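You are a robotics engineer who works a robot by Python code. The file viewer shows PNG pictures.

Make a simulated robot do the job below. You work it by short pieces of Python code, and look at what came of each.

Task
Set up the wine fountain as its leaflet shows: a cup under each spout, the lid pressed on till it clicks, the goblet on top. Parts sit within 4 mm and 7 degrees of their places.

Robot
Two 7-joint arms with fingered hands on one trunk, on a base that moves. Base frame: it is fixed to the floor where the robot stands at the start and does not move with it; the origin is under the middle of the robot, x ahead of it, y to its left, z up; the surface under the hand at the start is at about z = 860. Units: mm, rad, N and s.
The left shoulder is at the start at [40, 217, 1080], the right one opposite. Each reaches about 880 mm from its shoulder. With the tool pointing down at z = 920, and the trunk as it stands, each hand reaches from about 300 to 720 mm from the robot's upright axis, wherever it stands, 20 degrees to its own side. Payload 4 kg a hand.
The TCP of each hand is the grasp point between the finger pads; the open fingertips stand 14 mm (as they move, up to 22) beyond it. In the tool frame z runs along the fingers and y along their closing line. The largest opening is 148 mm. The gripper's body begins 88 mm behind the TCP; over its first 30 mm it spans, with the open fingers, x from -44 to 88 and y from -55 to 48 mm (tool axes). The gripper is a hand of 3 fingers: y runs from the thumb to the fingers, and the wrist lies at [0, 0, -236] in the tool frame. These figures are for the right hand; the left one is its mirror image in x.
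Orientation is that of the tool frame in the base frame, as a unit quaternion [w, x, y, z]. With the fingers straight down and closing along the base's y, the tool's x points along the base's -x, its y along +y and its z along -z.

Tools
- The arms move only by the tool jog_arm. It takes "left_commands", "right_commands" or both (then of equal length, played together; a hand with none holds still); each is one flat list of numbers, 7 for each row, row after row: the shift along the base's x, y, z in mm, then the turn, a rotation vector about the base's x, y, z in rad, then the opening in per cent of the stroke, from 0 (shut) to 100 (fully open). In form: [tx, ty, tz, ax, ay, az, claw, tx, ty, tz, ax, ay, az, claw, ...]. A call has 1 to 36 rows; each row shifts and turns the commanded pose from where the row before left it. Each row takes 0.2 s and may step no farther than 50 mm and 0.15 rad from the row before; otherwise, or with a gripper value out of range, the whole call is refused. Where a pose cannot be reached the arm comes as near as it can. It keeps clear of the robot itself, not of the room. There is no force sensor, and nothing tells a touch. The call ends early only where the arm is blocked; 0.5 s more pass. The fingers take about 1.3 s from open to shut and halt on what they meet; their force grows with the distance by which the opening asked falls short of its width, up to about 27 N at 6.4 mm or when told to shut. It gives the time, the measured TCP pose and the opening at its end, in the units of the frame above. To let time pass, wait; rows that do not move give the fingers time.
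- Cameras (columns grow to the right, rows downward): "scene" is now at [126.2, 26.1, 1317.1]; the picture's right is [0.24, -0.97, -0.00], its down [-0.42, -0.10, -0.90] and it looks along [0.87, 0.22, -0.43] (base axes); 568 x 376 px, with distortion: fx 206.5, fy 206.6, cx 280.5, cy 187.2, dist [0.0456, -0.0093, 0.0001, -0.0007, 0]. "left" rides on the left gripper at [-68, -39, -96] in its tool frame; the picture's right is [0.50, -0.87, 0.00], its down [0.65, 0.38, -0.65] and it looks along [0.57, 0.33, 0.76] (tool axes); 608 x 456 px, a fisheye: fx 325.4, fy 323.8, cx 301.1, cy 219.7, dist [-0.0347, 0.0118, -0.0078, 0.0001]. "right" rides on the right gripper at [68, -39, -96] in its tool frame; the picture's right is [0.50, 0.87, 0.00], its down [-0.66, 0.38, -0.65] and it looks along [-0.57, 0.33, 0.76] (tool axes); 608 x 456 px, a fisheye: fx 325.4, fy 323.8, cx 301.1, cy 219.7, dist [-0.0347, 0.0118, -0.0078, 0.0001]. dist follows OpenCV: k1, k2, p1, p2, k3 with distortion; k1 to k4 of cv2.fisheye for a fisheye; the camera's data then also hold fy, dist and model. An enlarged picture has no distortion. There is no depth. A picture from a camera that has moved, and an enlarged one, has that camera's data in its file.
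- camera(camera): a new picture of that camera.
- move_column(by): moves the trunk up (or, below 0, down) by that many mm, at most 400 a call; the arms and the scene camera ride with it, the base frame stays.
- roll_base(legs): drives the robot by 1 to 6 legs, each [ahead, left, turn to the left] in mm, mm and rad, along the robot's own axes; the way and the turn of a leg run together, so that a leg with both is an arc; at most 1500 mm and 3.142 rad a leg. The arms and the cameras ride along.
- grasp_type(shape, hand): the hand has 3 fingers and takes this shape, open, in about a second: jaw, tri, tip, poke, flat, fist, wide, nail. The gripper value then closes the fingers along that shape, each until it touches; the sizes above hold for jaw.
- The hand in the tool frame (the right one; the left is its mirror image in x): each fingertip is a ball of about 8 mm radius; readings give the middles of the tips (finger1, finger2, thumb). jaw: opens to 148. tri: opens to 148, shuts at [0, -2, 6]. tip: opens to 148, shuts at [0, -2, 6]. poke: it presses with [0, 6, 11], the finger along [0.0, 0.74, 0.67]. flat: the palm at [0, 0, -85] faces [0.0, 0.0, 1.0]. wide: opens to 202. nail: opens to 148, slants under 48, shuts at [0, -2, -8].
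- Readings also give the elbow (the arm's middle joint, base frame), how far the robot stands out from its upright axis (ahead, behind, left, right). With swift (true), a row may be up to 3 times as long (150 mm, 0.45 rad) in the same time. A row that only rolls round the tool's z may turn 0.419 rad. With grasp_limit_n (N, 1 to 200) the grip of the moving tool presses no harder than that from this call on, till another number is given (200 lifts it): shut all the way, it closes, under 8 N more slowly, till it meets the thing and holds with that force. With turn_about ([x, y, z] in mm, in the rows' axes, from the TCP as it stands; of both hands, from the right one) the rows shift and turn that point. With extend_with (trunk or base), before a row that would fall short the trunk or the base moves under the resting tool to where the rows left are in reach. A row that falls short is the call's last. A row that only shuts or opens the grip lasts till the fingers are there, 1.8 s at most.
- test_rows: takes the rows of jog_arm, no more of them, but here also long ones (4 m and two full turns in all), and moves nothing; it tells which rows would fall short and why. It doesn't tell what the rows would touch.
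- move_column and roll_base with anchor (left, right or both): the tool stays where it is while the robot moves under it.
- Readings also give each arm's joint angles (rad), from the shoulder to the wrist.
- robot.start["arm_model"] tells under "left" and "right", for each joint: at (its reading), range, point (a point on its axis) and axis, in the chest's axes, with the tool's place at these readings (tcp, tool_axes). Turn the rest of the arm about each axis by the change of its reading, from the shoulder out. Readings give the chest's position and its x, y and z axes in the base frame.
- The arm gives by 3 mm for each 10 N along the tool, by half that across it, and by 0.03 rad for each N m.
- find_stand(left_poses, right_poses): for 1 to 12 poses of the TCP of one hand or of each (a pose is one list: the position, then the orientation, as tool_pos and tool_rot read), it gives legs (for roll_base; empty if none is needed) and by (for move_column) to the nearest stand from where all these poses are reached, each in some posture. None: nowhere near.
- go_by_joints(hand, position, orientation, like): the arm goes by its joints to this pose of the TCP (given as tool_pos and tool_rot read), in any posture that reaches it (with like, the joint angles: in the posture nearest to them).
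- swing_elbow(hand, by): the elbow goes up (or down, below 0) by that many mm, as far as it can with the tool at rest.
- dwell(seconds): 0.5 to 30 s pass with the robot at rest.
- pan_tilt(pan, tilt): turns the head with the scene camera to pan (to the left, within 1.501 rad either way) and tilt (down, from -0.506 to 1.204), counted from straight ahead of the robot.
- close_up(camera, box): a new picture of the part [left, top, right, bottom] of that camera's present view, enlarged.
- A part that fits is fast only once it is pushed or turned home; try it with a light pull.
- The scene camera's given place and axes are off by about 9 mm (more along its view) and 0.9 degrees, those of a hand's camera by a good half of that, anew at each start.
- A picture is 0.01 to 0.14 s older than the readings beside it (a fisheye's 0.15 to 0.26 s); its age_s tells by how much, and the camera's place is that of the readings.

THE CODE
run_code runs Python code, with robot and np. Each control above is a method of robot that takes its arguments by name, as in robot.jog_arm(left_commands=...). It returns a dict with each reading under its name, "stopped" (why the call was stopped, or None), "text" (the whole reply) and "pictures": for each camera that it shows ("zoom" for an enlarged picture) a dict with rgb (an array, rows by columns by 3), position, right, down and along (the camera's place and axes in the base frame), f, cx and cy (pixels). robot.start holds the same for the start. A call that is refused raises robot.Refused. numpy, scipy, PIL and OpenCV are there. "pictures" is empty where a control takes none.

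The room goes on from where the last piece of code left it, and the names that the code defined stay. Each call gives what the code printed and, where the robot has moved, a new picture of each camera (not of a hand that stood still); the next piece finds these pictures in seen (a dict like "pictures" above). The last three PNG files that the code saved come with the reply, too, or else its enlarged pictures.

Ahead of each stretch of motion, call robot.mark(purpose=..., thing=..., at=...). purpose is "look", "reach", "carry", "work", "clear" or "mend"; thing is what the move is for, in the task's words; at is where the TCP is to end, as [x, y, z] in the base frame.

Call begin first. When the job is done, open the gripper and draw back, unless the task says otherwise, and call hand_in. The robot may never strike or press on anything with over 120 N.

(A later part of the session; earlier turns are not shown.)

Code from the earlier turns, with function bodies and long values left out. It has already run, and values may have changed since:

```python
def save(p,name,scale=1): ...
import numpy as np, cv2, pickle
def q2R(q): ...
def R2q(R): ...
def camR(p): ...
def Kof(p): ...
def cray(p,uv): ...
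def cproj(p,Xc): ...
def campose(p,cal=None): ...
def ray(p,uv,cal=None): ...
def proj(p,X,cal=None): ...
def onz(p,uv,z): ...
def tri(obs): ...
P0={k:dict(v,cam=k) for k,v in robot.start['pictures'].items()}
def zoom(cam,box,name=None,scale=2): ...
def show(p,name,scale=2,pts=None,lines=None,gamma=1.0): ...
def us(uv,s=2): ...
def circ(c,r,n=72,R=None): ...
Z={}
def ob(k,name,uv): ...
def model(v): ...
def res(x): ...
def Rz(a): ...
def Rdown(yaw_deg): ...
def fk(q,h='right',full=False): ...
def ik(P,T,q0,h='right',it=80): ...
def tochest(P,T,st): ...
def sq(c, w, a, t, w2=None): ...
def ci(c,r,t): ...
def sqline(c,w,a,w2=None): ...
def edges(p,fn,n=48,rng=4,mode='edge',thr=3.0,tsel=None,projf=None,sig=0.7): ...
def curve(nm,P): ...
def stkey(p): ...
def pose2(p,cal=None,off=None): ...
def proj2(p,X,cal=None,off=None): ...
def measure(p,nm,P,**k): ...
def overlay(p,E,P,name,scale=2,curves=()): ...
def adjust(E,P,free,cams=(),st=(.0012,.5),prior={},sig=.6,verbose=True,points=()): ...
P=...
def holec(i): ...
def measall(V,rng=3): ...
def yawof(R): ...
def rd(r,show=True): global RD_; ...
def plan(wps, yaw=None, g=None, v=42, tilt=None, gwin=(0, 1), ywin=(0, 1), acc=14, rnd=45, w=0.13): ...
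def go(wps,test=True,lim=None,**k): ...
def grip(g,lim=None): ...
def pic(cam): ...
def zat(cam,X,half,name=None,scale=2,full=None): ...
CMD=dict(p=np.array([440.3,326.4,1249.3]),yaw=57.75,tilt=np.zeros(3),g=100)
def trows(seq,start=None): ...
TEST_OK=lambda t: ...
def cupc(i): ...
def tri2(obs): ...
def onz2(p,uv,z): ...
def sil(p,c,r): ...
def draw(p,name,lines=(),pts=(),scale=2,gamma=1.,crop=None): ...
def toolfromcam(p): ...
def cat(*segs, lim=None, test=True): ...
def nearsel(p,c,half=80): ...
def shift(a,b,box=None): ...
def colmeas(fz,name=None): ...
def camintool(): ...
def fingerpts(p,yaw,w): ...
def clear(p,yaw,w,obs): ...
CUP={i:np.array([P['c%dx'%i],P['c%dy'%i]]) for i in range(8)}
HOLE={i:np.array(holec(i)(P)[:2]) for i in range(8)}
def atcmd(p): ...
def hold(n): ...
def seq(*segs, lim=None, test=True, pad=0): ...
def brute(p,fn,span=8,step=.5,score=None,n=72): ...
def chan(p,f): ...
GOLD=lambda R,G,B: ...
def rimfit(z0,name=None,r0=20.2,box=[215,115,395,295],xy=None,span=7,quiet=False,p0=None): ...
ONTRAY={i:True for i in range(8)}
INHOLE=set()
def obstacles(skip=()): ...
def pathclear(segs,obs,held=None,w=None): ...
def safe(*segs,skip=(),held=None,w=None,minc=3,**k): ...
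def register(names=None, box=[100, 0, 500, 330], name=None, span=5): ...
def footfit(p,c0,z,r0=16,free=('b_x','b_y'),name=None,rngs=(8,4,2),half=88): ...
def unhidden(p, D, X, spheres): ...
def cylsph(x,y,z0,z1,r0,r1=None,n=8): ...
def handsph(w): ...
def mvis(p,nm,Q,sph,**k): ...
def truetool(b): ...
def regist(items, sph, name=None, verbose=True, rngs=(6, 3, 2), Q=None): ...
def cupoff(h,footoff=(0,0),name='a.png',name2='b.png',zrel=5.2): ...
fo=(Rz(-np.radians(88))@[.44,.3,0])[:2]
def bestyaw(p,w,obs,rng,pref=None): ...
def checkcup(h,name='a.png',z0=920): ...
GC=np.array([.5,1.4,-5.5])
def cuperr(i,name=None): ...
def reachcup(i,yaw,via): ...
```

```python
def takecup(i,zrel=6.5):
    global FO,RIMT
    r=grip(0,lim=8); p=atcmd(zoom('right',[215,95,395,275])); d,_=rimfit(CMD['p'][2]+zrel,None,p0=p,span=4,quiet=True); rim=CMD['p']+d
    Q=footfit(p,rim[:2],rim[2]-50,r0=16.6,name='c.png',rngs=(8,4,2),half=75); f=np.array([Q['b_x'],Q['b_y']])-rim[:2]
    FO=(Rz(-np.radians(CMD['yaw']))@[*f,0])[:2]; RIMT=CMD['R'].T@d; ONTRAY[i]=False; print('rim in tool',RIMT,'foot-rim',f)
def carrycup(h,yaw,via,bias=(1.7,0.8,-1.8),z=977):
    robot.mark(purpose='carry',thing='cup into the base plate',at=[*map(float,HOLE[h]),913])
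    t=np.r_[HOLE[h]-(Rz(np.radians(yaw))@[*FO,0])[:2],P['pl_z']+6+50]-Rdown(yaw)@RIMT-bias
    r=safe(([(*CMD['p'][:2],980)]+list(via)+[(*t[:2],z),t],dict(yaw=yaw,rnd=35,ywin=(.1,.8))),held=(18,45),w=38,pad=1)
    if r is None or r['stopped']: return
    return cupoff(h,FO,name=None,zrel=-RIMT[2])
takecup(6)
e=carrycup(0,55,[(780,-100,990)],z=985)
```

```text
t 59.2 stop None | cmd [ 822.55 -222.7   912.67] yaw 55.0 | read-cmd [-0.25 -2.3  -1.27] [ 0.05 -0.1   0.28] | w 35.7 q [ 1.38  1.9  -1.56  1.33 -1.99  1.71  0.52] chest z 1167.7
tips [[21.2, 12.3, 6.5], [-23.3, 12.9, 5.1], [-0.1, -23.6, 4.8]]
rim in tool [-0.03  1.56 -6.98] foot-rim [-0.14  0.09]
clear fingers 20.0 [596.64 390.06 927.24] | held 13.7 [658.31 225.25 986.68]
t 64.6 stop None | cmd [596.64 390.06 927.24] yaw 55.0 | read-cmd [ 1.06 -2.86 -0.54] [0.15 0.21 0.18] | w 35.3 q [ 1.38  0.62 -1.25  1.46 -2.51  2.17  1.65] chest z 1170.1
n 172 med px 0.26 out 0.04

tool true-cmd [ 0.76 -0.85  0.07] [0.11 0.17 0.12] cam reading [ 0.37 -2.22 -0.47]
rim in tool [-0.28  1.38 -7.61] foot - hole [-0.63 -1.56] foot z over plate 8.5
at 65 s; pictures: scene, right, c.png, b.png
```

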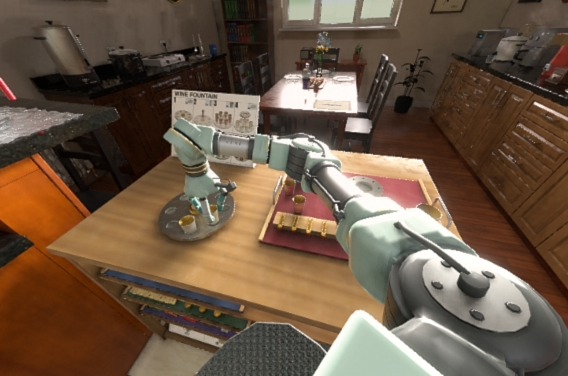

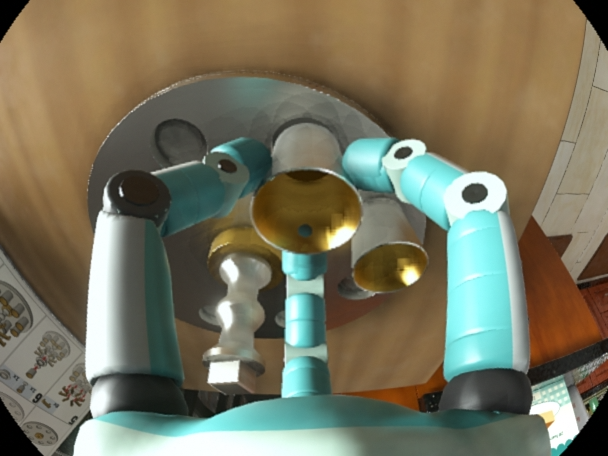

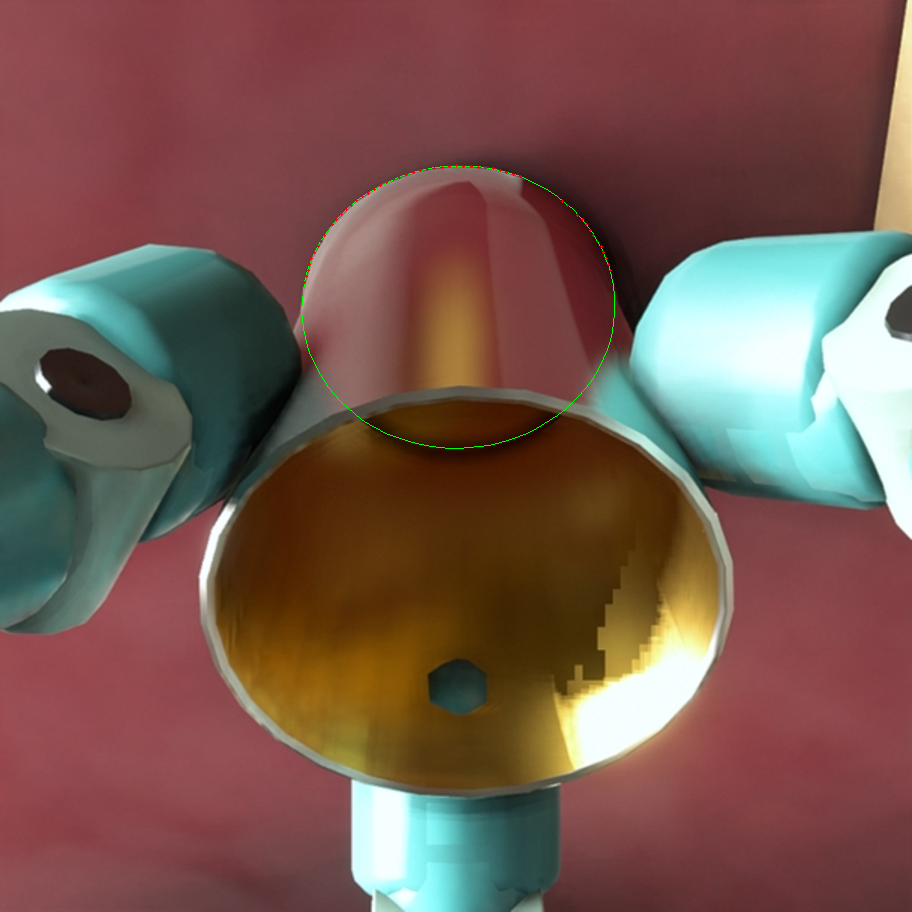

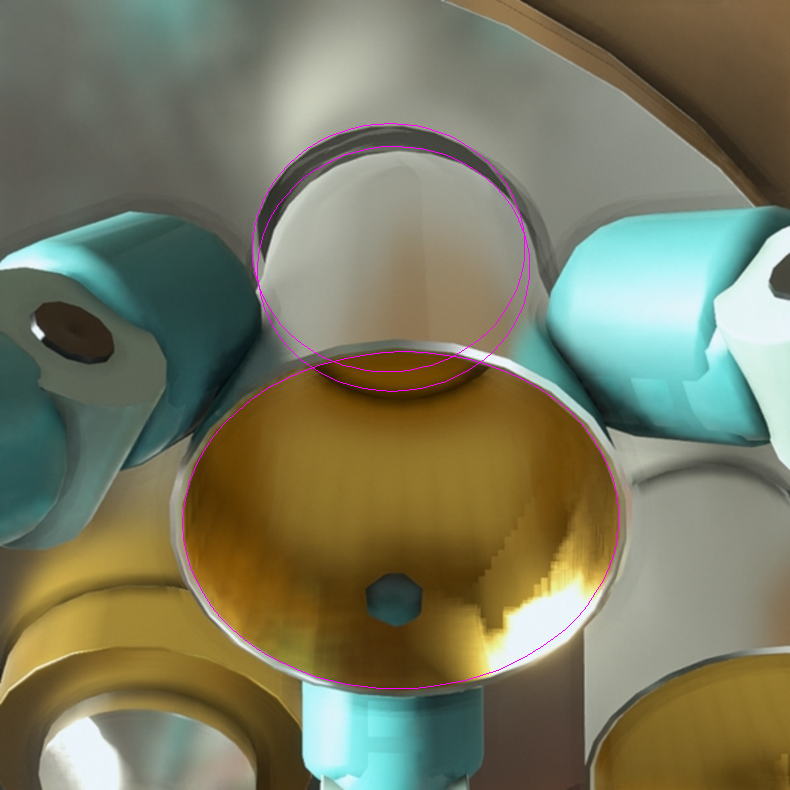

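```python
def cupoff(h,footoff=(0,0),name=None,name2='b.png',zrel=5.2):
    b=atcmd(zoom('right',[60,0,540,330])); n=atcmd(zoom('right',[215,95,395,275])); c=CMD['p']
    sph=np.concatenate([handsph(36),cylsph(c[0],c[1],c[2]-43,c[2]+4,18,23.5),cylsph(P['pl_x'],P['pl_y'],893,975,18)]+[cylsph(*HOLE[j],878,916,18,22) for j in INHOLE])
    pt,Rt,E=regist([(b,[('hole',i) for i in range(8) if i not in INHOLE]+[('plrim',),('boss',)],0)],sph,name)
    d,_=rimfit(pt[2]+zrel,None,p0=n,xy=pt[:2],quiet=True,span=4); rim=CMD['p']+d; fz=(rim[2]+pt[2]+zrel)/2-50
    foot=rim[:2]+(Rz(np.radians(CMD['yaw']))@[*footoff,0])[:2]
    Q=dict(b_x=foot[0],b_y=foot[1],b_z=fz,b_r=16.5); nm=('c','b','b')
    for rg in (7,4,2):
        E=[(n,nm,measure(n,nm,Q,rng=rg,n=144,tsel=nearsel(n,foot,70),thr=8,mode='+'))]; adjust(E,Q,['b_x','b_y'],st=None,verbose=0,sig=1)
    f2=np.array([Q['b_x'],Q['b_y']])
    print('rim in tool',Rt.T@(rim-pt),'foot - hole: by rim',foot-HOLE[h],'direct',f2-HOLE[h],'n',len(E[0][2]),'foot z over plate %.1f'%(fz-P['pl_z']))
    if np.linalg.norm(f2-foot)<1.5 and len(E[0][2])>20: foot=.35*foot+.65*f2
    if name2: draw(n,name2,[circ([*HOLE[h],P['pl_z']],17.4),circ([*f2,fz],16.5),circ(rim,20.2)],scale=1.2)
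    return np.r_[foot-HOLE[h],fz-P['pl_z']]
e=cupoff(0,FO,zrel=-RIMT[2],name2='a.png')
r=seq(([CMD['p']+[-e[0],-e[1],-(e[2]-2.5)]],dict(v=4,acc=3)))
e=cupoff(0,FO,zrel=-RIMT[2])
```

```text
n 173 med px 0.27 out 0.05

tool true-cmd [ 0.74 -0.85  0.07] [0.11 0.17 0.12] cam reading [ 0.37 -2.22 -0.47]
rim in tool [-0.28  1.38 -7.61] foot - hole: by rim [-0.65 -1.56] direct [-1.37 -0.94] n 56 foot z over plate 8.2
t 65.5 stop None | cmd [597.76 391.22 921.56] yaw 55.0 | read-cmd [ 1.54 -1.42 -0.36] [0.15 0.21 0.18] | w 33.5 q [ 1.37  0.62 -1.25  1.46 -2.51  2.16  1.65] chest z 1170.1
n 176 med px 0.3 out 0.05

tool true-cmd [ 1.31 -2.68  0.88] [0.12 0.18 0.2 ] cam reading [ 1.84 -2.8  -1.35]
rim in tool [ 0.    1.85 -7.39] foot - hole: by rim [ 0.49 -2.2 ] direct [ 0.29 -1.82] n 56 foot z over plate 3.2
at 65 s; pictures: scene, right, a.png, b.png
```

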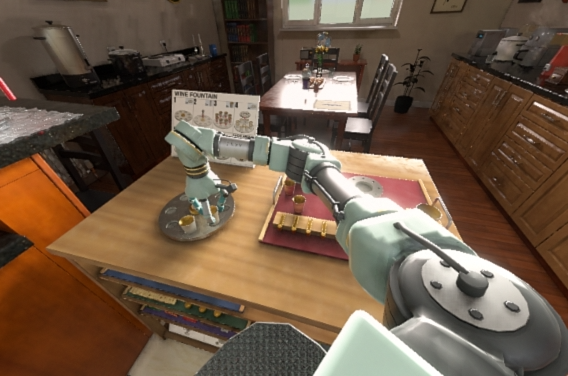

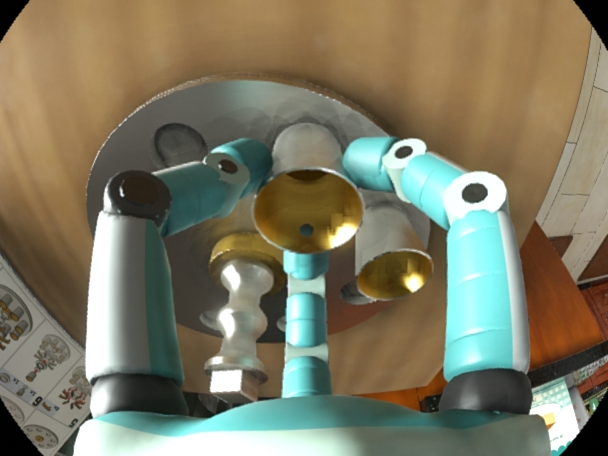

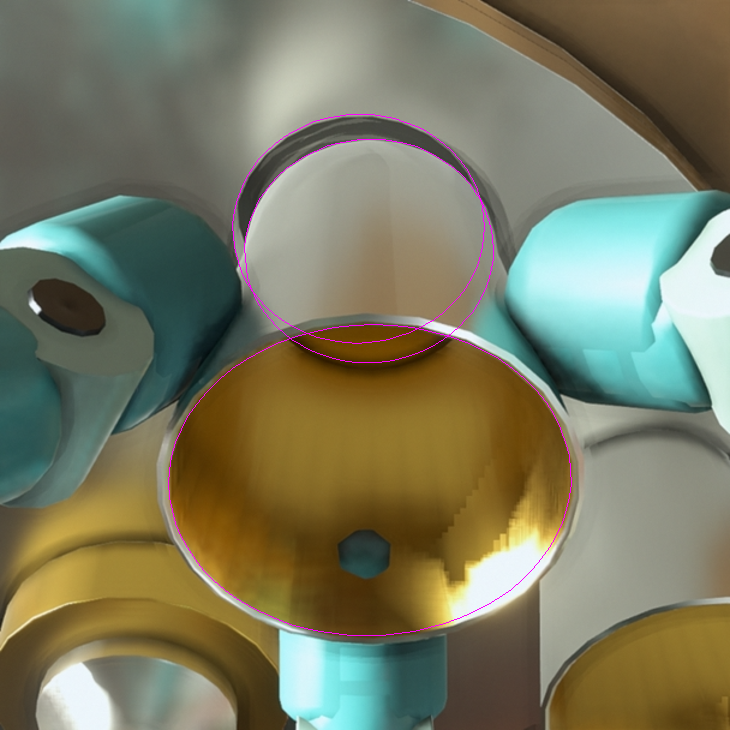

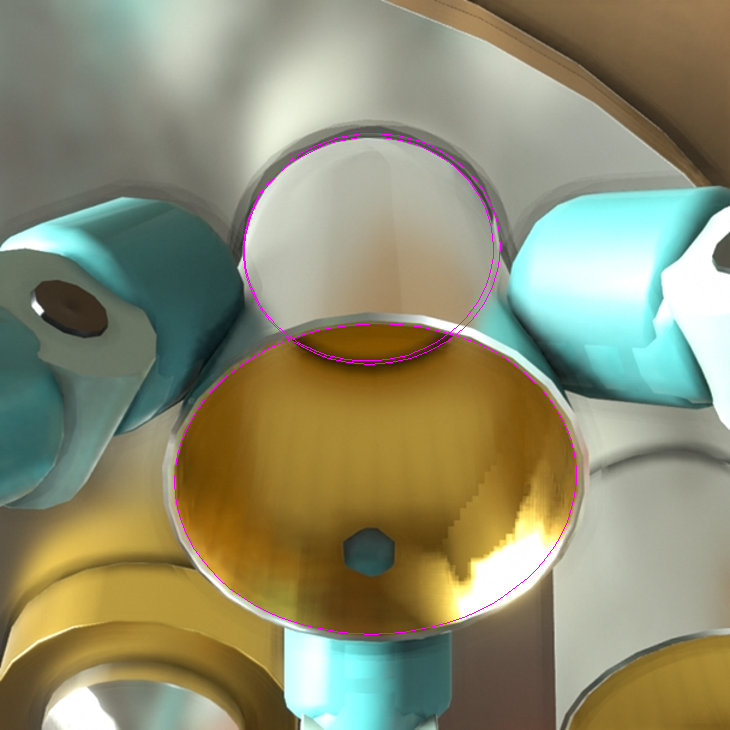

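```python
r=seq(([CMD['p']+[-e[0],-e[1],-1.2]],dict(v=4,acc=3)),pad=1)
e=cupoff(0,FO,zrel=-RIMT[2])
```

```text
t 66.2 stop None | cmd [597.4  393.17 920.36] yaw 55.0 | read-cmd [-0.1  -3.07  0.64] [0.15 0.21 0.28] | w 33.5 q [ 1.37  0.62 -1.25  1.45 -2.52  2.16  1.65] chest z 1170.1
n 196 med px 0.33 out 0.06

tool true-cmd [ 2.33 -2.96  0.39] [0.11 0.2  0.17] cam reading [ 1.17 -2.3   0.3 ]
rim in tool [ 0.25  2.29 -7.01] foot - hole: by rim [ 0.65 -0.48] direct [ 0.92 -0.56] n 56 foot z over plate 1.3
at 66 s; pictures: scene, b.png
```

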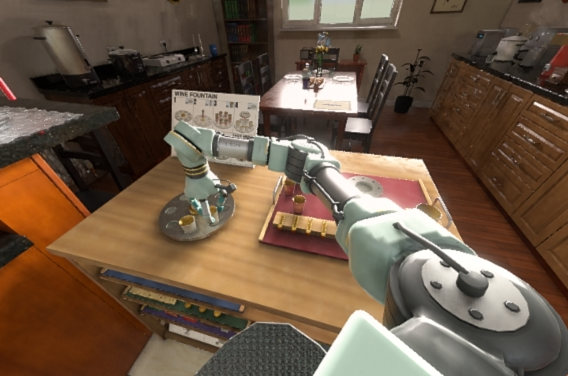

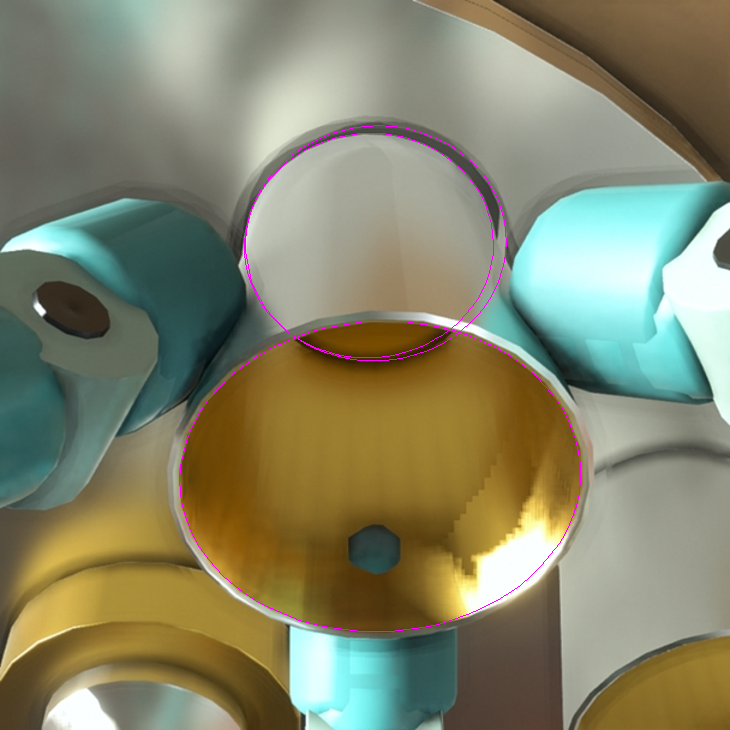

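```python
r=seq(([CMD['p']+[-e[0],-e[1],-.3]],dict(v=4,acc=3)),([CMD['p']+[-e[0],-e[1],-e[2]-7.2]],dict(v=4,acc=3)))
e=cupoff(0,FO,zrel=-RIMT[2]); s=zat('scene',[*HOLE[0],890],25,'a.png',1.5)
```

```text
t 67.7 stop None | cmd [596.57 393.71 911.83] yaw 55.0 | read-cmd [ 1.43 -2.31 -0.73] [0.15 0.21 0.28] | w 34.0 q [ 1.35  0.61 -1.25  1.44 -2.52  2.14  1.66] chest z 1170.1
n 185 med px 0.28 out 0.06

tool true-cmd [ 2.5  -1.51  0.35] [0.09 0.2  0.15] cam reading [ 2.21 -2.36 -0.57]
rim in tool [-0.27  2.03 -6.88] foot - hole: by rim [0.5  1.79] direct [-0.39  2.55] n 26 foot z over plate -7.3
at 68 s; pictures: scene, right, b.png, a.png
```

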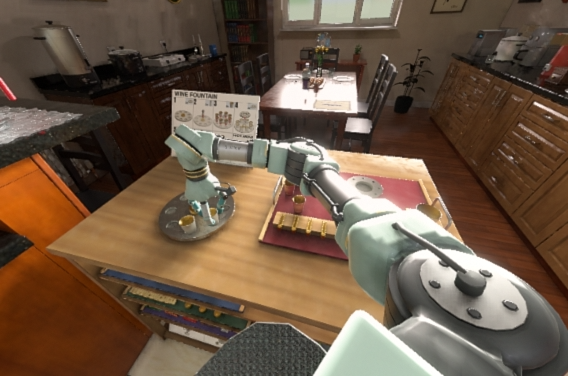

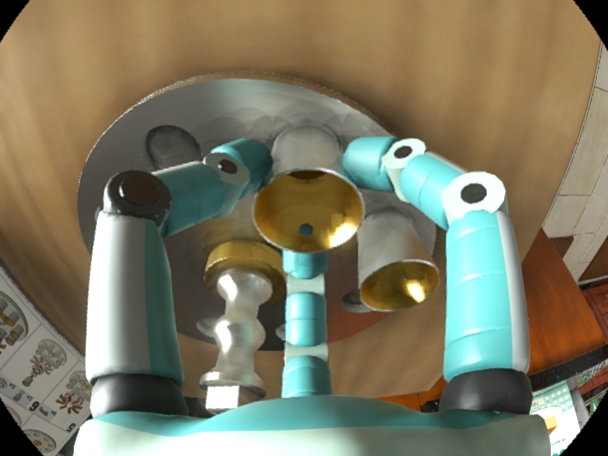

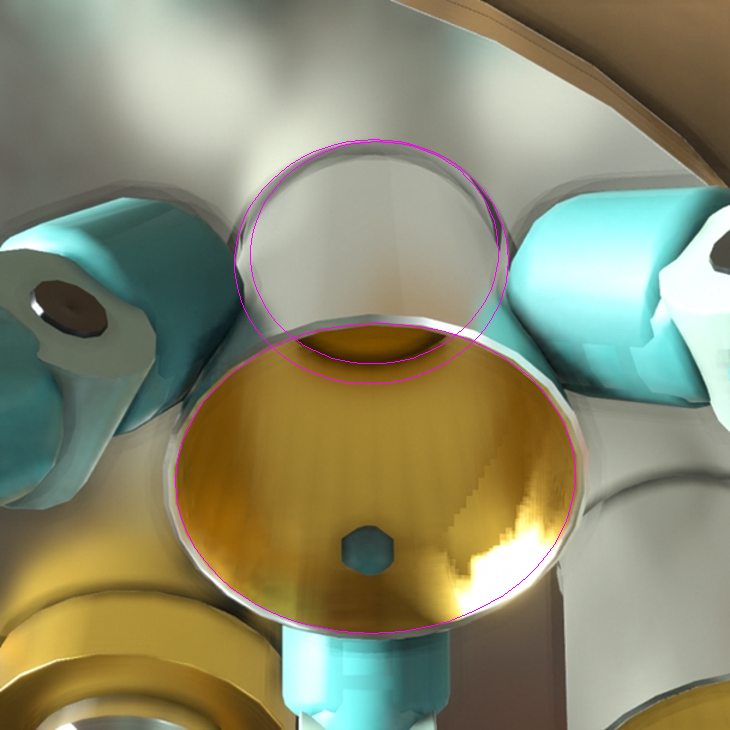

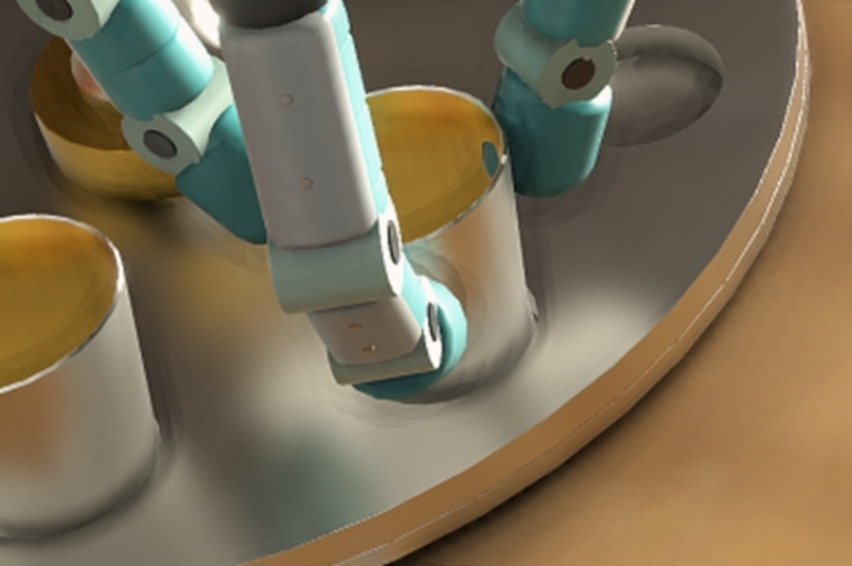

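```python
def letgo(h):
    robot.mark(purpose='clear',thing='cup',at=[*map(float,CMD['p'][:2]),955])
    r=seq(('g',34),([CMD['p']+[0,0,40]],dict(v=20,acc=10))); INHOLE.add(h); checkcup(h,'b.png')
letgo(0)
print(bestyaw([*HOLE[1],914],50,obstacles(),range(0,150,10)))
print(bestyaw([*CUP[5],913],56,obstacles([('c',5)]),range(0,80,10)))
```

```text
t 70.1 stop None | cmd [596.57 393.71 951.83] yaw 55.0 | read-cmd [ 0.13 -1.81 -0.73] [0.15 0.21 0.18] | w 50.1 q [ 1.44  0.61 -1.27  1.44 -2.49  2.21  1.63] chest z 1170.1
n 211 med px 0.3 out 0.03

tool true-cmd [ 1.43 -0.6  -1.58] [0.02 0.19 0.02] cam reading [ 0.34 -0.38 -1.4 ]
rim - hole [-0.15  0.37] z 919.5
[(0, 0), (10, -3), (20, -6), (30, -5), (40, -2), (50, 3), (60, 9), (70, 4), (80, 4), (90, 8), (100, 15), (110, 7), (120, 0), (130, -3), (140, -6)]
[(0, -1), (10, 8), (20, 18), (30, 27), (40, 28), (50, 18), (60, 8), (70, -1)]
at 70 s; pictures: scene, right, b.png
```

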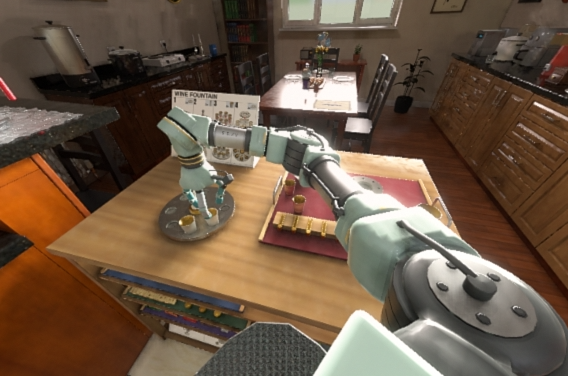

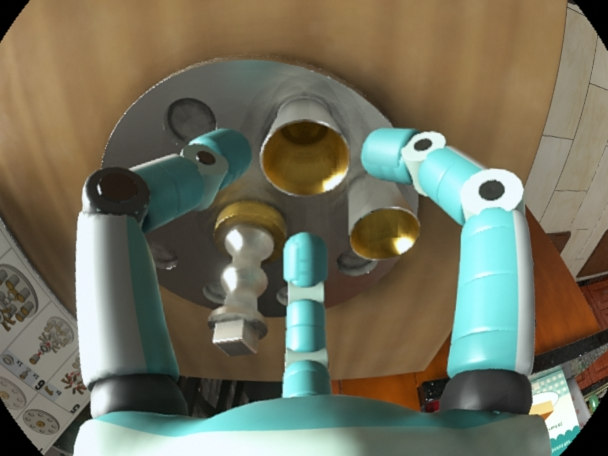

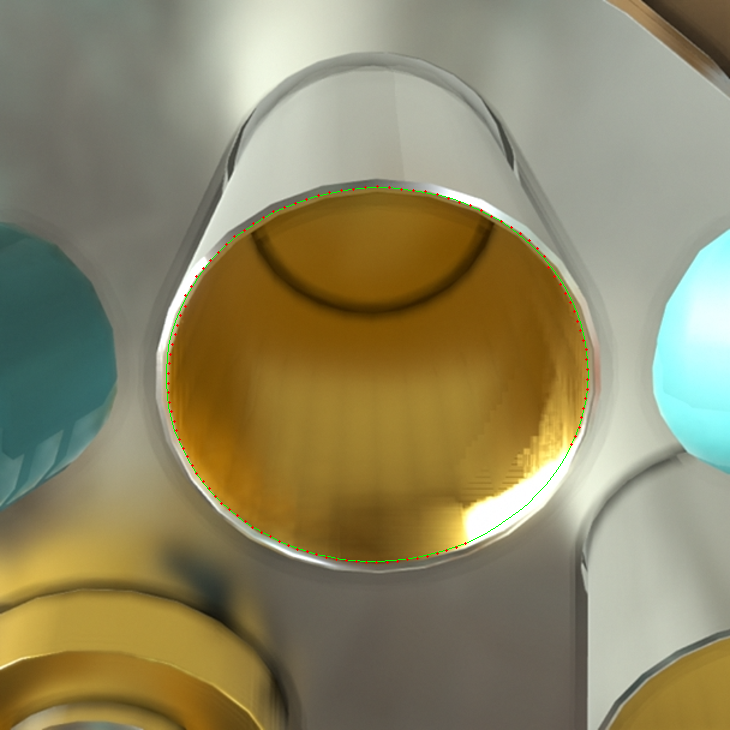

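```python
def reachcup(i,yaw,via,bias=(0,0,0)):
    robot.mark(purpose='reach',thing='cup',at=[*map(float,CUP[i]),913])
    t=np.r_[CUP[i],918.5]-Rdown(yaw)@GC-bias
    r=safe((list(via)+[(*t[:2],975),(*t[:2],942)],dict(yaw=yaw,g=38,rnd=50,ywin=(.1,.8),acc=11)),pad=3)
    if r is None or r['stopped']: return
    t,p=cuperr(i); print('aim',t)
    r=safe(([(*t[:2],930),t],dict(v=12,acc=8)),skip=[('c',i)],pad=1)
    if r is None or r['stopped']: return
    t,p=cuperr(i,'a.png'); print('left',t-CMD['p']); return t-CMD['p']
e=reachcup(5,38,[(*CMD['p'][:2],975),(640,100,980),(600,-120,980)])
```

```text
clear fingers 12.3 [ 593.38 -175.32  976.64] | held 99.0 None
t 75.4 stop None | cmd [ 587.88 -220.87  942.  ] yaw 38.0 | read-cmd [-0.08 -3.83 -0.1 ] [0.11 0.04 0.17] | w 54.5 q [ 1.36  2.47 -1.53  2.28 -2.01  1.67  1.22] chest z 1167.8
aim [ 586.72 -216.83  912.85]
clear fingers 27.9 [ 586.72 -216.83  913.91] | held 99.0 None
t 76.7 stop None | cmd [ 586.72 -216.83  912.85] yaw 38.0 | read-cmd [ 0.88 -2.77 -0.35] [0.   0.   0.17] | w 54.5 q [ 1.4   2.44 -1.64  2.29 -2.07  1.61  1.28] chest z 1167.8
left [ 0.27 -1.09 -1.52]
at 77 s; pictures: scene, right, a.png
```

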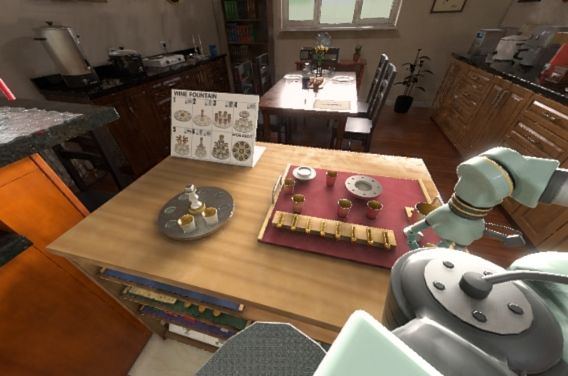

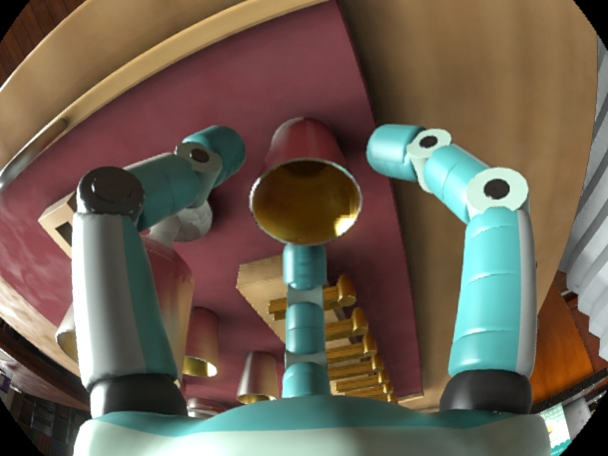

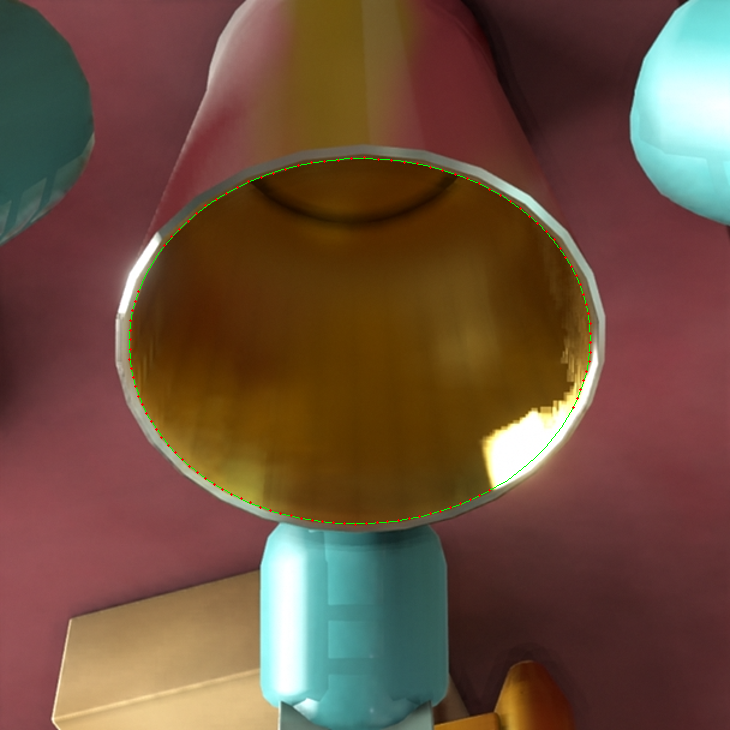

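```python
def carrycup(h,yaw,via,bias=(1.5,-1.5,-0.5),z=977,up=980):
    robot.mark(purpose='carry',thing='cup into the base plate',at=[*map(float,HOLE[h]),913])
    t=np.r_[HOLE[h]-(Rz(np.radians(yaw))@[*FO,0])[:2],P['pl_z']+5+50]-Rdown(yaw)@RIMT-bias
    r=safe(([(*CMD['p'][:2],up)]+list(via)+[(*t[:2],z),t],dict(yaw=yaw,rnd=35,ywin=(.15,.8),acc=11)),held=(18,45),w=38,pad=4)
    if r is None or r['stopped']: return
    return cupoff(h,FO,name=None,zrel=-RIMT[2])
takecup(5,4.5)
e=carrycup(1,100,[(600,-100,990),(640,100,985)],z=985,up=990)
```

```text
t 78.1 stop None | cmd [ 586.72 -216.83  912.85] yaw 38.0 | read-cmd [ 0.78 -2.77 -0.65] [0.11 0.04 0.17] | w 35.1 q [ 1.4   2.44 -1.64  2.29 -2.07  1.61  1.28] chest z 1167.8
tips [[20.8, 11.5, 6.2], [-21.9, 12.5, 6.2], [-0.4, -25.9, 6.0]]
rim in tool [ 1.05 -0.37 -6.53] foot-rim [0.12 1.06]
clear fingers 17.0 [664.17 385.29 925.39] | held 16.7 [650.9  228.69 985.  ]
t 83.2 stop None | cmd [664.17 385.29 925.39] yaw 100.0 | read-cmd [ 0.63 -1.99 -1.69] [-0.16 -0.01  0.39] | w 34.8 q [ 1.4   0.64 -1.26  1.24 -2.51  2.13  0.66] chest z 1170.4
n 154 med px 0.26 out 0.05

tool true-cmd [ 0.68 -0.1  -1.95] [-0.11  0.08  0.19] cam reading [ 1.19 -1.51 -2.18]
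rim in tool [ 0.61 -0.81 -6.39] foot - hole: by rim [-0.46  1.92] direct [-0.37  1.39] n 56 foot z over plate 3.5
at 83 s; pictures: scene, right, c.png, b.png
```

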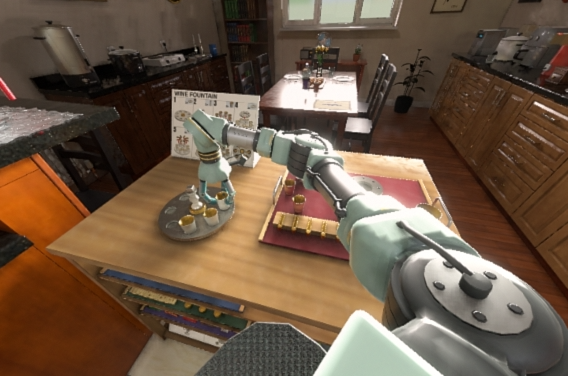

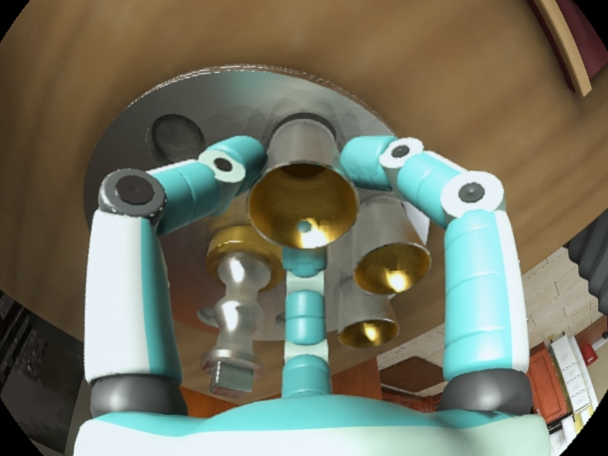

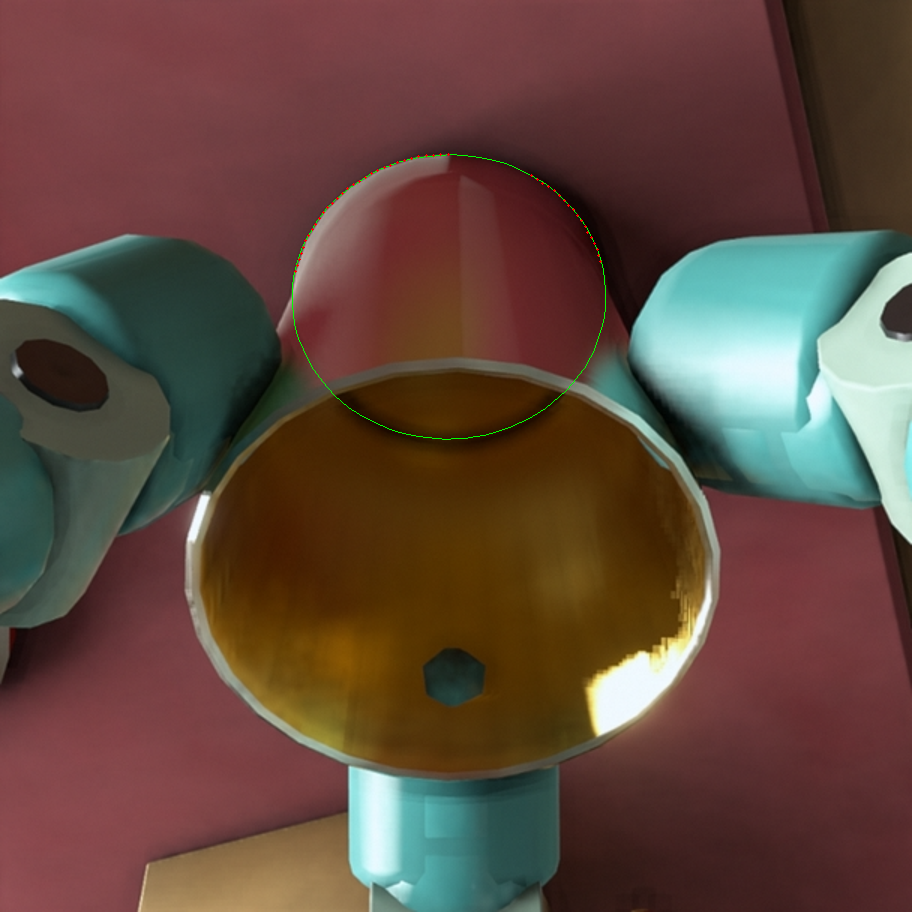

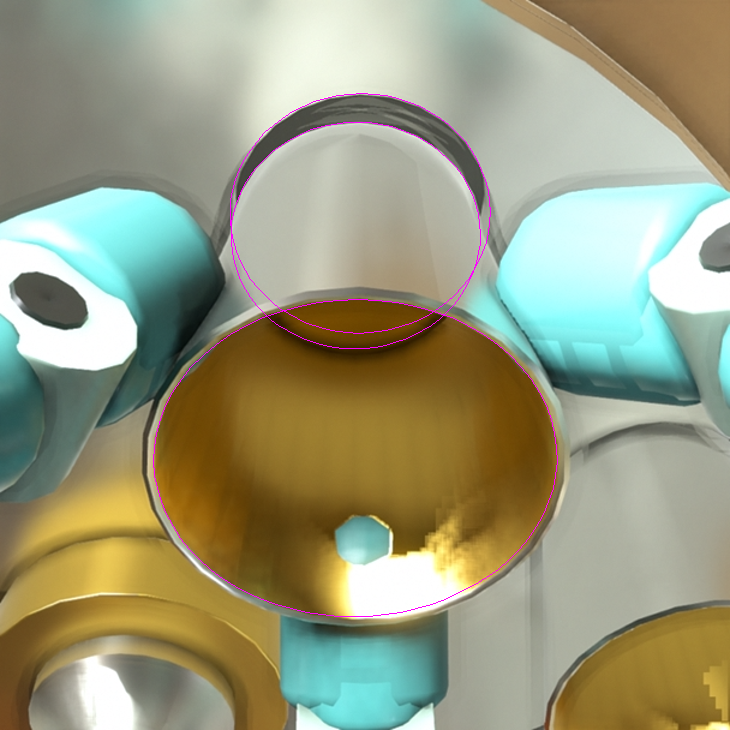

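```python
def setcup(h,e):
    for it in range(3):
        if np.hypot(e[0],e[1])<0.9: break
        r=seq(([CMD['p']+[-e[0],-e[1],-max(e[2]-2.0,0)]],dict(v=4,acc=3)),pad=1); e=cupoff(h,FO,zrel=-RIMT[2])
    if np.hypot(e[0],e[1])>=1.1: print('not centred'); return e
    r=seq(([CMD['p']+[-e[0]*.8,-e[1]*.8,-max(e[2]-1.5,.3)],CMD['p']+[-e[0]*.8,-e[1]*.8,-e[2]-7.2]],dict(v=4,acc=3,rnd=1)))
    return cupoff(h,FO,zrel=-RIMT[2],name2='a.png')
e=setcup(1,e)
```

```text
t 84.0 stop None | cmd [664.56 383.71 923.91] yaw 100.0 | read-cmd [ 0.94 -2.41 -0.11] [-0.25  0.06  0.39] | w 36.3 q [ 1.4   0.65 -1.26  1.25 -2.51  2.13  0.66] chest z 1170.4
n 149 med px 0.24 out 0.03

tool true-cmd [ 1.26  0.5  -0.23] [-0.08  0.1   0.18] cam reading [ 1.41 -0.87 -0.17]
rim in tool [ 0.36 -0.79 -6.44] foot - hole: by rim [0.47 1.19] direct [1.15 0.65] n 56 foot z over plate 3.7
t 84.7 stop None | cmd [663.65 382.87 922.17] yaw 100.0 | read-cmd [ 1.55 -1.47 -0.07] [-0.16 -0.01  0.3 ] | w 36.3 q [ 1.4   0.65 -1.26  1.26 -2.51  2.13  0.67] chest z 1170.4
n 148 med px 0.28 out 0.03

tool true-cmd [ 2.16 -0.18  0.19] [0.02 0.11 0.37] cam reading [ 1.76 -1.99  0.68]
rim in tool [ 0.38 -0.82 -6.49] foot - hole: by rim [ 0.48 -0.35] direct [ 1.15 -0.79] n 56 foot z over plate 2.4
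t 85.2 stop None | cmd [662.74 383.51 921.72] yaw 100.0 | read-cmd [ 0.96 -2.71 -0.02] [-0.25  0.06  0.3 ] | w 36.3 q [ 1.4   0.65 -1.26  1.26 -2.51  2.13  0.67] chest z 1170.4
n 152 med px 0.24 out 0.02

tool true-cmd [ 2.64 -1.15 -0.43] [0.07 0.12 0.32] cam reading [ 0.69 -1.92  0.97]
rim in tool [ 0.39 -0.83 -6.51] foot - hole: by rim [ 0.06 -0.71] direct [ 0.71 -1.09] n 56 foot z over plate 1.4
t 86.9 stop None | cmd [662.36 384.27 913.13] yaw 100.0 | read-cmd [ 0.74 -2.27  0.37] [-0.16 -0.01  0.39] | w 36.4 q [ 1.38  0.65 -1.25  1.26 -2.51  2.11  0.68] chest z 1170.4
n 148 med px 0.29 out 0.03

tool true-cmd [ 0.9  -0.94  0.28] [-0.04  0.08  0.2 ] cam reading [ 0.94 -1.22 -0.1 ]
rim in tool [ 0.41 -0.63 -6.56] foot - hole: by rim [-2.26  0.22] direct [-2.44  1.11] n 29 foot z over plate -6.5
at 87 s; pictures: scene, right, b.png, a.png
```

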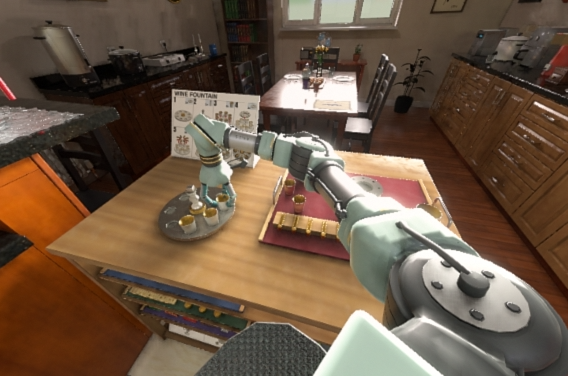

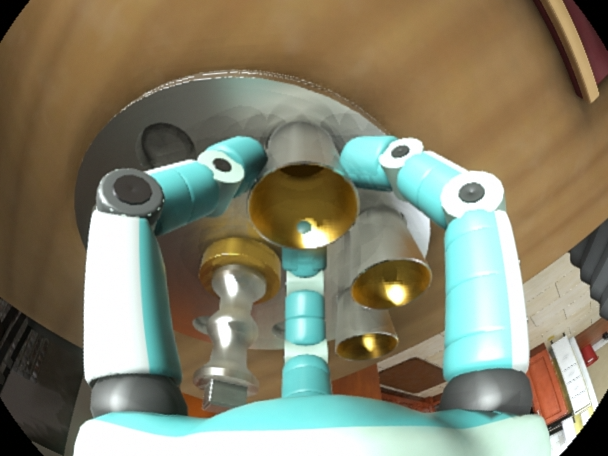

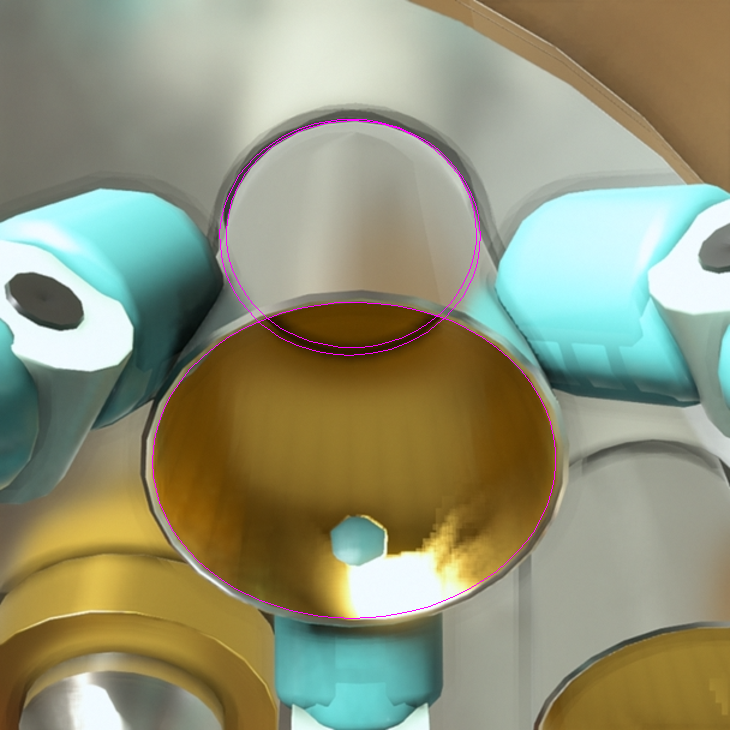

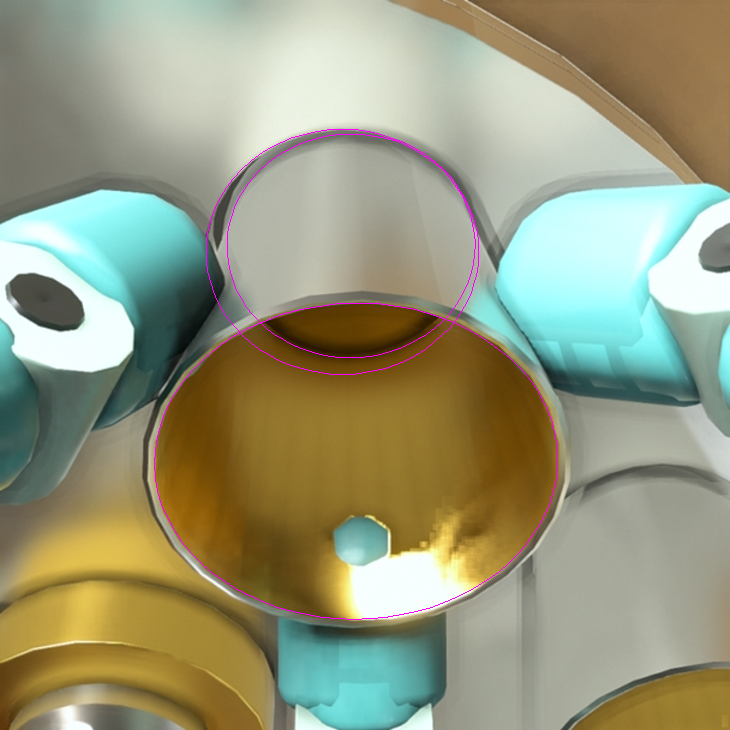

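```python
letgo(1)
A=Z['A_right']
print('counter edge',onz2(A,[(325,288),(400,286),(470,283)],900))
print('box foot',onz2(A,[(374,312),(452,303)],900),'bottle',onz2(A,[(350,315)],900))
L=pic('left'); print(onz2(L,[(130,65),(115,100),(60,105)],900))
print('box top', tri2([(A,(378,405)),(P0['left'],(198,390))]),tri2([(A,(374,312)),(P0['left'],(137,330))]))
for st in [(104,190,1.007,1168),(104,170,1.007,1168),(104,190,np.radians(54),1168),(104,190,1.007,1220)]:
    print(st)
    for k,Pt in dict(h3=(728,494,913),h4=(686,549,990),ring=(845,-84,895),lid=(900,140,890),sp7=(630,-124,895),sp7u=(630,-124,950),sp3=(630,47,895),sp2u=(630,90,1030),gob=(674,-212,960),gobu=(674,-212,1080),top=(641,470,1130)).items():
        a,b=tochest(Pt,Rdown(60),st); q,e1,e2=ik(a,b,np.array(RD_['right_joint angles'])); print('  ',k,q,round(e1,1),round(e2,3))
```

```text
t 89.2 stop None | cmd [662.36 384.27 953.13] yaw 100.0 | read-cmd [ 1.14 -3.37 -1.73] [-0.25  0.06  0.3 ] | w 50.5 q [ 1.46  0.65 -1.28  1.26 -2.49  2.18  0.65] chest z 1170.4
n 166 med px 0.25 out 0.07

tool true-cmd [ 1.34 -2.67 -3.22] [-0.09  0.04  0.23] cam reading [ 1.13 -3.5  -1.75]
rim - hole [-0.56 -0.46] z 918.2
counter edge [[406.93 838.51 900.  ]
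 [229.44 847.42 900.  ]
 [ 32.8  863.05 900.  ]]
box foot [[278.34 952.73 900.  ]
 [ 57.78 946.52 900.  ]] bottle [340.38 959.74 900.  ]
[[ -56.02  864.21  900.  ]
 [-114.99  875.15  900.  ]
 [-156.06  978.83  900.  ]]
box top (array([ 389.97,  547.99, 1195.29]), [69.16, 69.16]) (array([295.76, 865.88, 949.47]), [5.48, 5.48])
(104, 190, 1.007, 1168)
   h3 [ 1.32  0.72 -1.14  1.17 -2.6   2.16  1.16] 0.0 0.0
   h4 [ 1.51  0.57 -1.22  1.07 -2.62  2.31  1.15] 0.0 0.0
   ring [ 1.01  1.85 -1.45  1.2  -1.7   1.49  0.41] 0.0 0.0
   lid [ 1.07  1.36 -1.05  1.02 -2.28  1.89  0.56] 0.0 0.0
   sp7 [ 1.06  2.4  -1.72  2.04 -1.74  1.13  0.8 ] 0.0 0.0
   sp7u [ 1.15  2.47 -1.55  2.05 -1.79  1.44  0.67] 0.0 0.0
   sp3 [ 0.88  2.09 -1.38  2.3  -1.95  1.23  1.45] 0.0 0.0
   sp2u [ 1.26  1.97 -1.    2.28 -2.02  2.11  1.17] 0.0 0.0
   gob [ 1.19  2.43 -1.58  1.66 -1.75  1.54  0.27] 0.0 0.0
   gobu [ 1.22  2.44 -1.19  1.56 -2.03  2.12 -0.01] 0.0 0.0
   top [ 1.81  0.74 -1.33  1.41 -2.56  2.67  1.13] 0.0 0.0
(104, 170, 1.007, 1168)
   h3 [ 1.35  0.66 -1.15  1.07 -2.61  2.15  1.14] 0.0 0.0
   h4 [ 1.53  0.5  -1.23  0.95 -2.62  2.28  1.12] 0.0 0.0
   ring [ 1.    1.84 -1.41  1.24 -1.73  1.49  0.47] 0.0 0.0
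   lid [ 1.12  1.32 -1.07  1.01 -2.31  1.9   0.58] 0.0 0.0
   sp7 [ 1.04  2.37 -1.69  2.09 -1.77  1.13  0.88] 0.0 0.0
   sp7u [ 1.14  2.45 -1.52  2.09 -1.81  1.44  0.74] 0.0 0.0
   sp3 [ 0.85  2.04 -1.32  2.31 -1.97  1.26  1.51] 0.0 0.0
   sp2u [ 1.25  1.9  -0.97  2.28 -2.04  2.15  1.22] 0.0 0.0
   gob [ 1.18  2.42 -1.56  1.72 -1.77  1.54  0.35] 0.0 0.0
   gobu [ 1.23  2.43 -1.17  1.62 -2.05  2.14  0.05] 0.0 0.0
   top [ 1.81  0.69 -1.34  1.33 -2.57  2.65  1.12] 0.0 0.0
(104, 190, np.float64(0.9424777960769379), 1168)
   h3 [ 1.35  0.61 -1.16  1.07 -2.61  2.15  1.12] 0.0 0.0
   h4 [ 1.53  0.46 -1.23  0.97 -2.62  2.28  1.11] 0.0 0.0
   ring [ 0.98  1.76 -1.33  1.19 -1.8   1.55  0.41] 0.0 0.0
   lid [ 1.18  1.25 -1.11  0.97 -2.34  1.92  0.53] 0.0 0.0
   sp7 [ 1.03  2.32 -1.65  2.05 -1.77  1.16  0.84] 0.0 0.0
   sp7u [ 1.14  2.38 -1.49  2.06 -1.82  1.46  0.7 ] 0.0 0.0
   sp3 [ 0.84  1.99 -1.28  2.29 -1.97  1.3   1.45] 0.0 0.0
   sp2u [ 1.28  1.84 -0.98  2.26 -2.09  2.2   1.15] 0.0 0.0
   gob [ 1.17  2.35 -1.52  1.68 -1.78  1.56  0.31] 0.0 0.0
   gobu [ 1.23  2.35 -1.14  1.58 -2.1   2.18  0.01] 0.0 0.0
   top [ 1.81  0.65 -1.33  1.34 -2.56  2.64  1.11] 0.0 0.0
(104, 190, 1.007, 1220)
   h3 [ 1.22  0.7  -1.1   1.14 -2.61  2.05  1.2 ] 0.0 0.0
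   h4 [ 1.4   0.57 -1.17  1.09 -2.63  2.22  1.21] 0.0 0.0
   ring [ 0.94  1.79 -1.56  1.16 -1.53  1.28  0.44] 0.0 0.0
   lid [ 0.95  1.32 -1.04  0.97 -2.18  1.72  0.62] 0.0 0.0
   sp7 [ 0.96  2.28 -1.87  2.01 -1.7   0.84  0.93] 0.0 0.0
   sp7u [ 1.06  2.4  -1.71  2.04 -1.74  1.14  0.79] 0.0 0.0
   sp3 [ 0.7   2.   -1.44  2.27 -2.02  0.99  1.63] 0.0 0.0
   sp2u [ 1.09  2.01 -1.11  2.32 -1.95  1.75  1.33] 0.0 0.0
   gob [ 1.15  2.38 -1.74  1.66 -1.65  1.3   0.36] 0.0 0.0
   gobu [ 1.22  2.45 -1.36  1.62 -1.9   1.87  0.13] 0.0 0.0
   top [ 1.66  0.78 -1.25  1.5  -2.57  2.58  1.23] 0.0 0.0
at 89 s; pictures: scene, right, b.png
```

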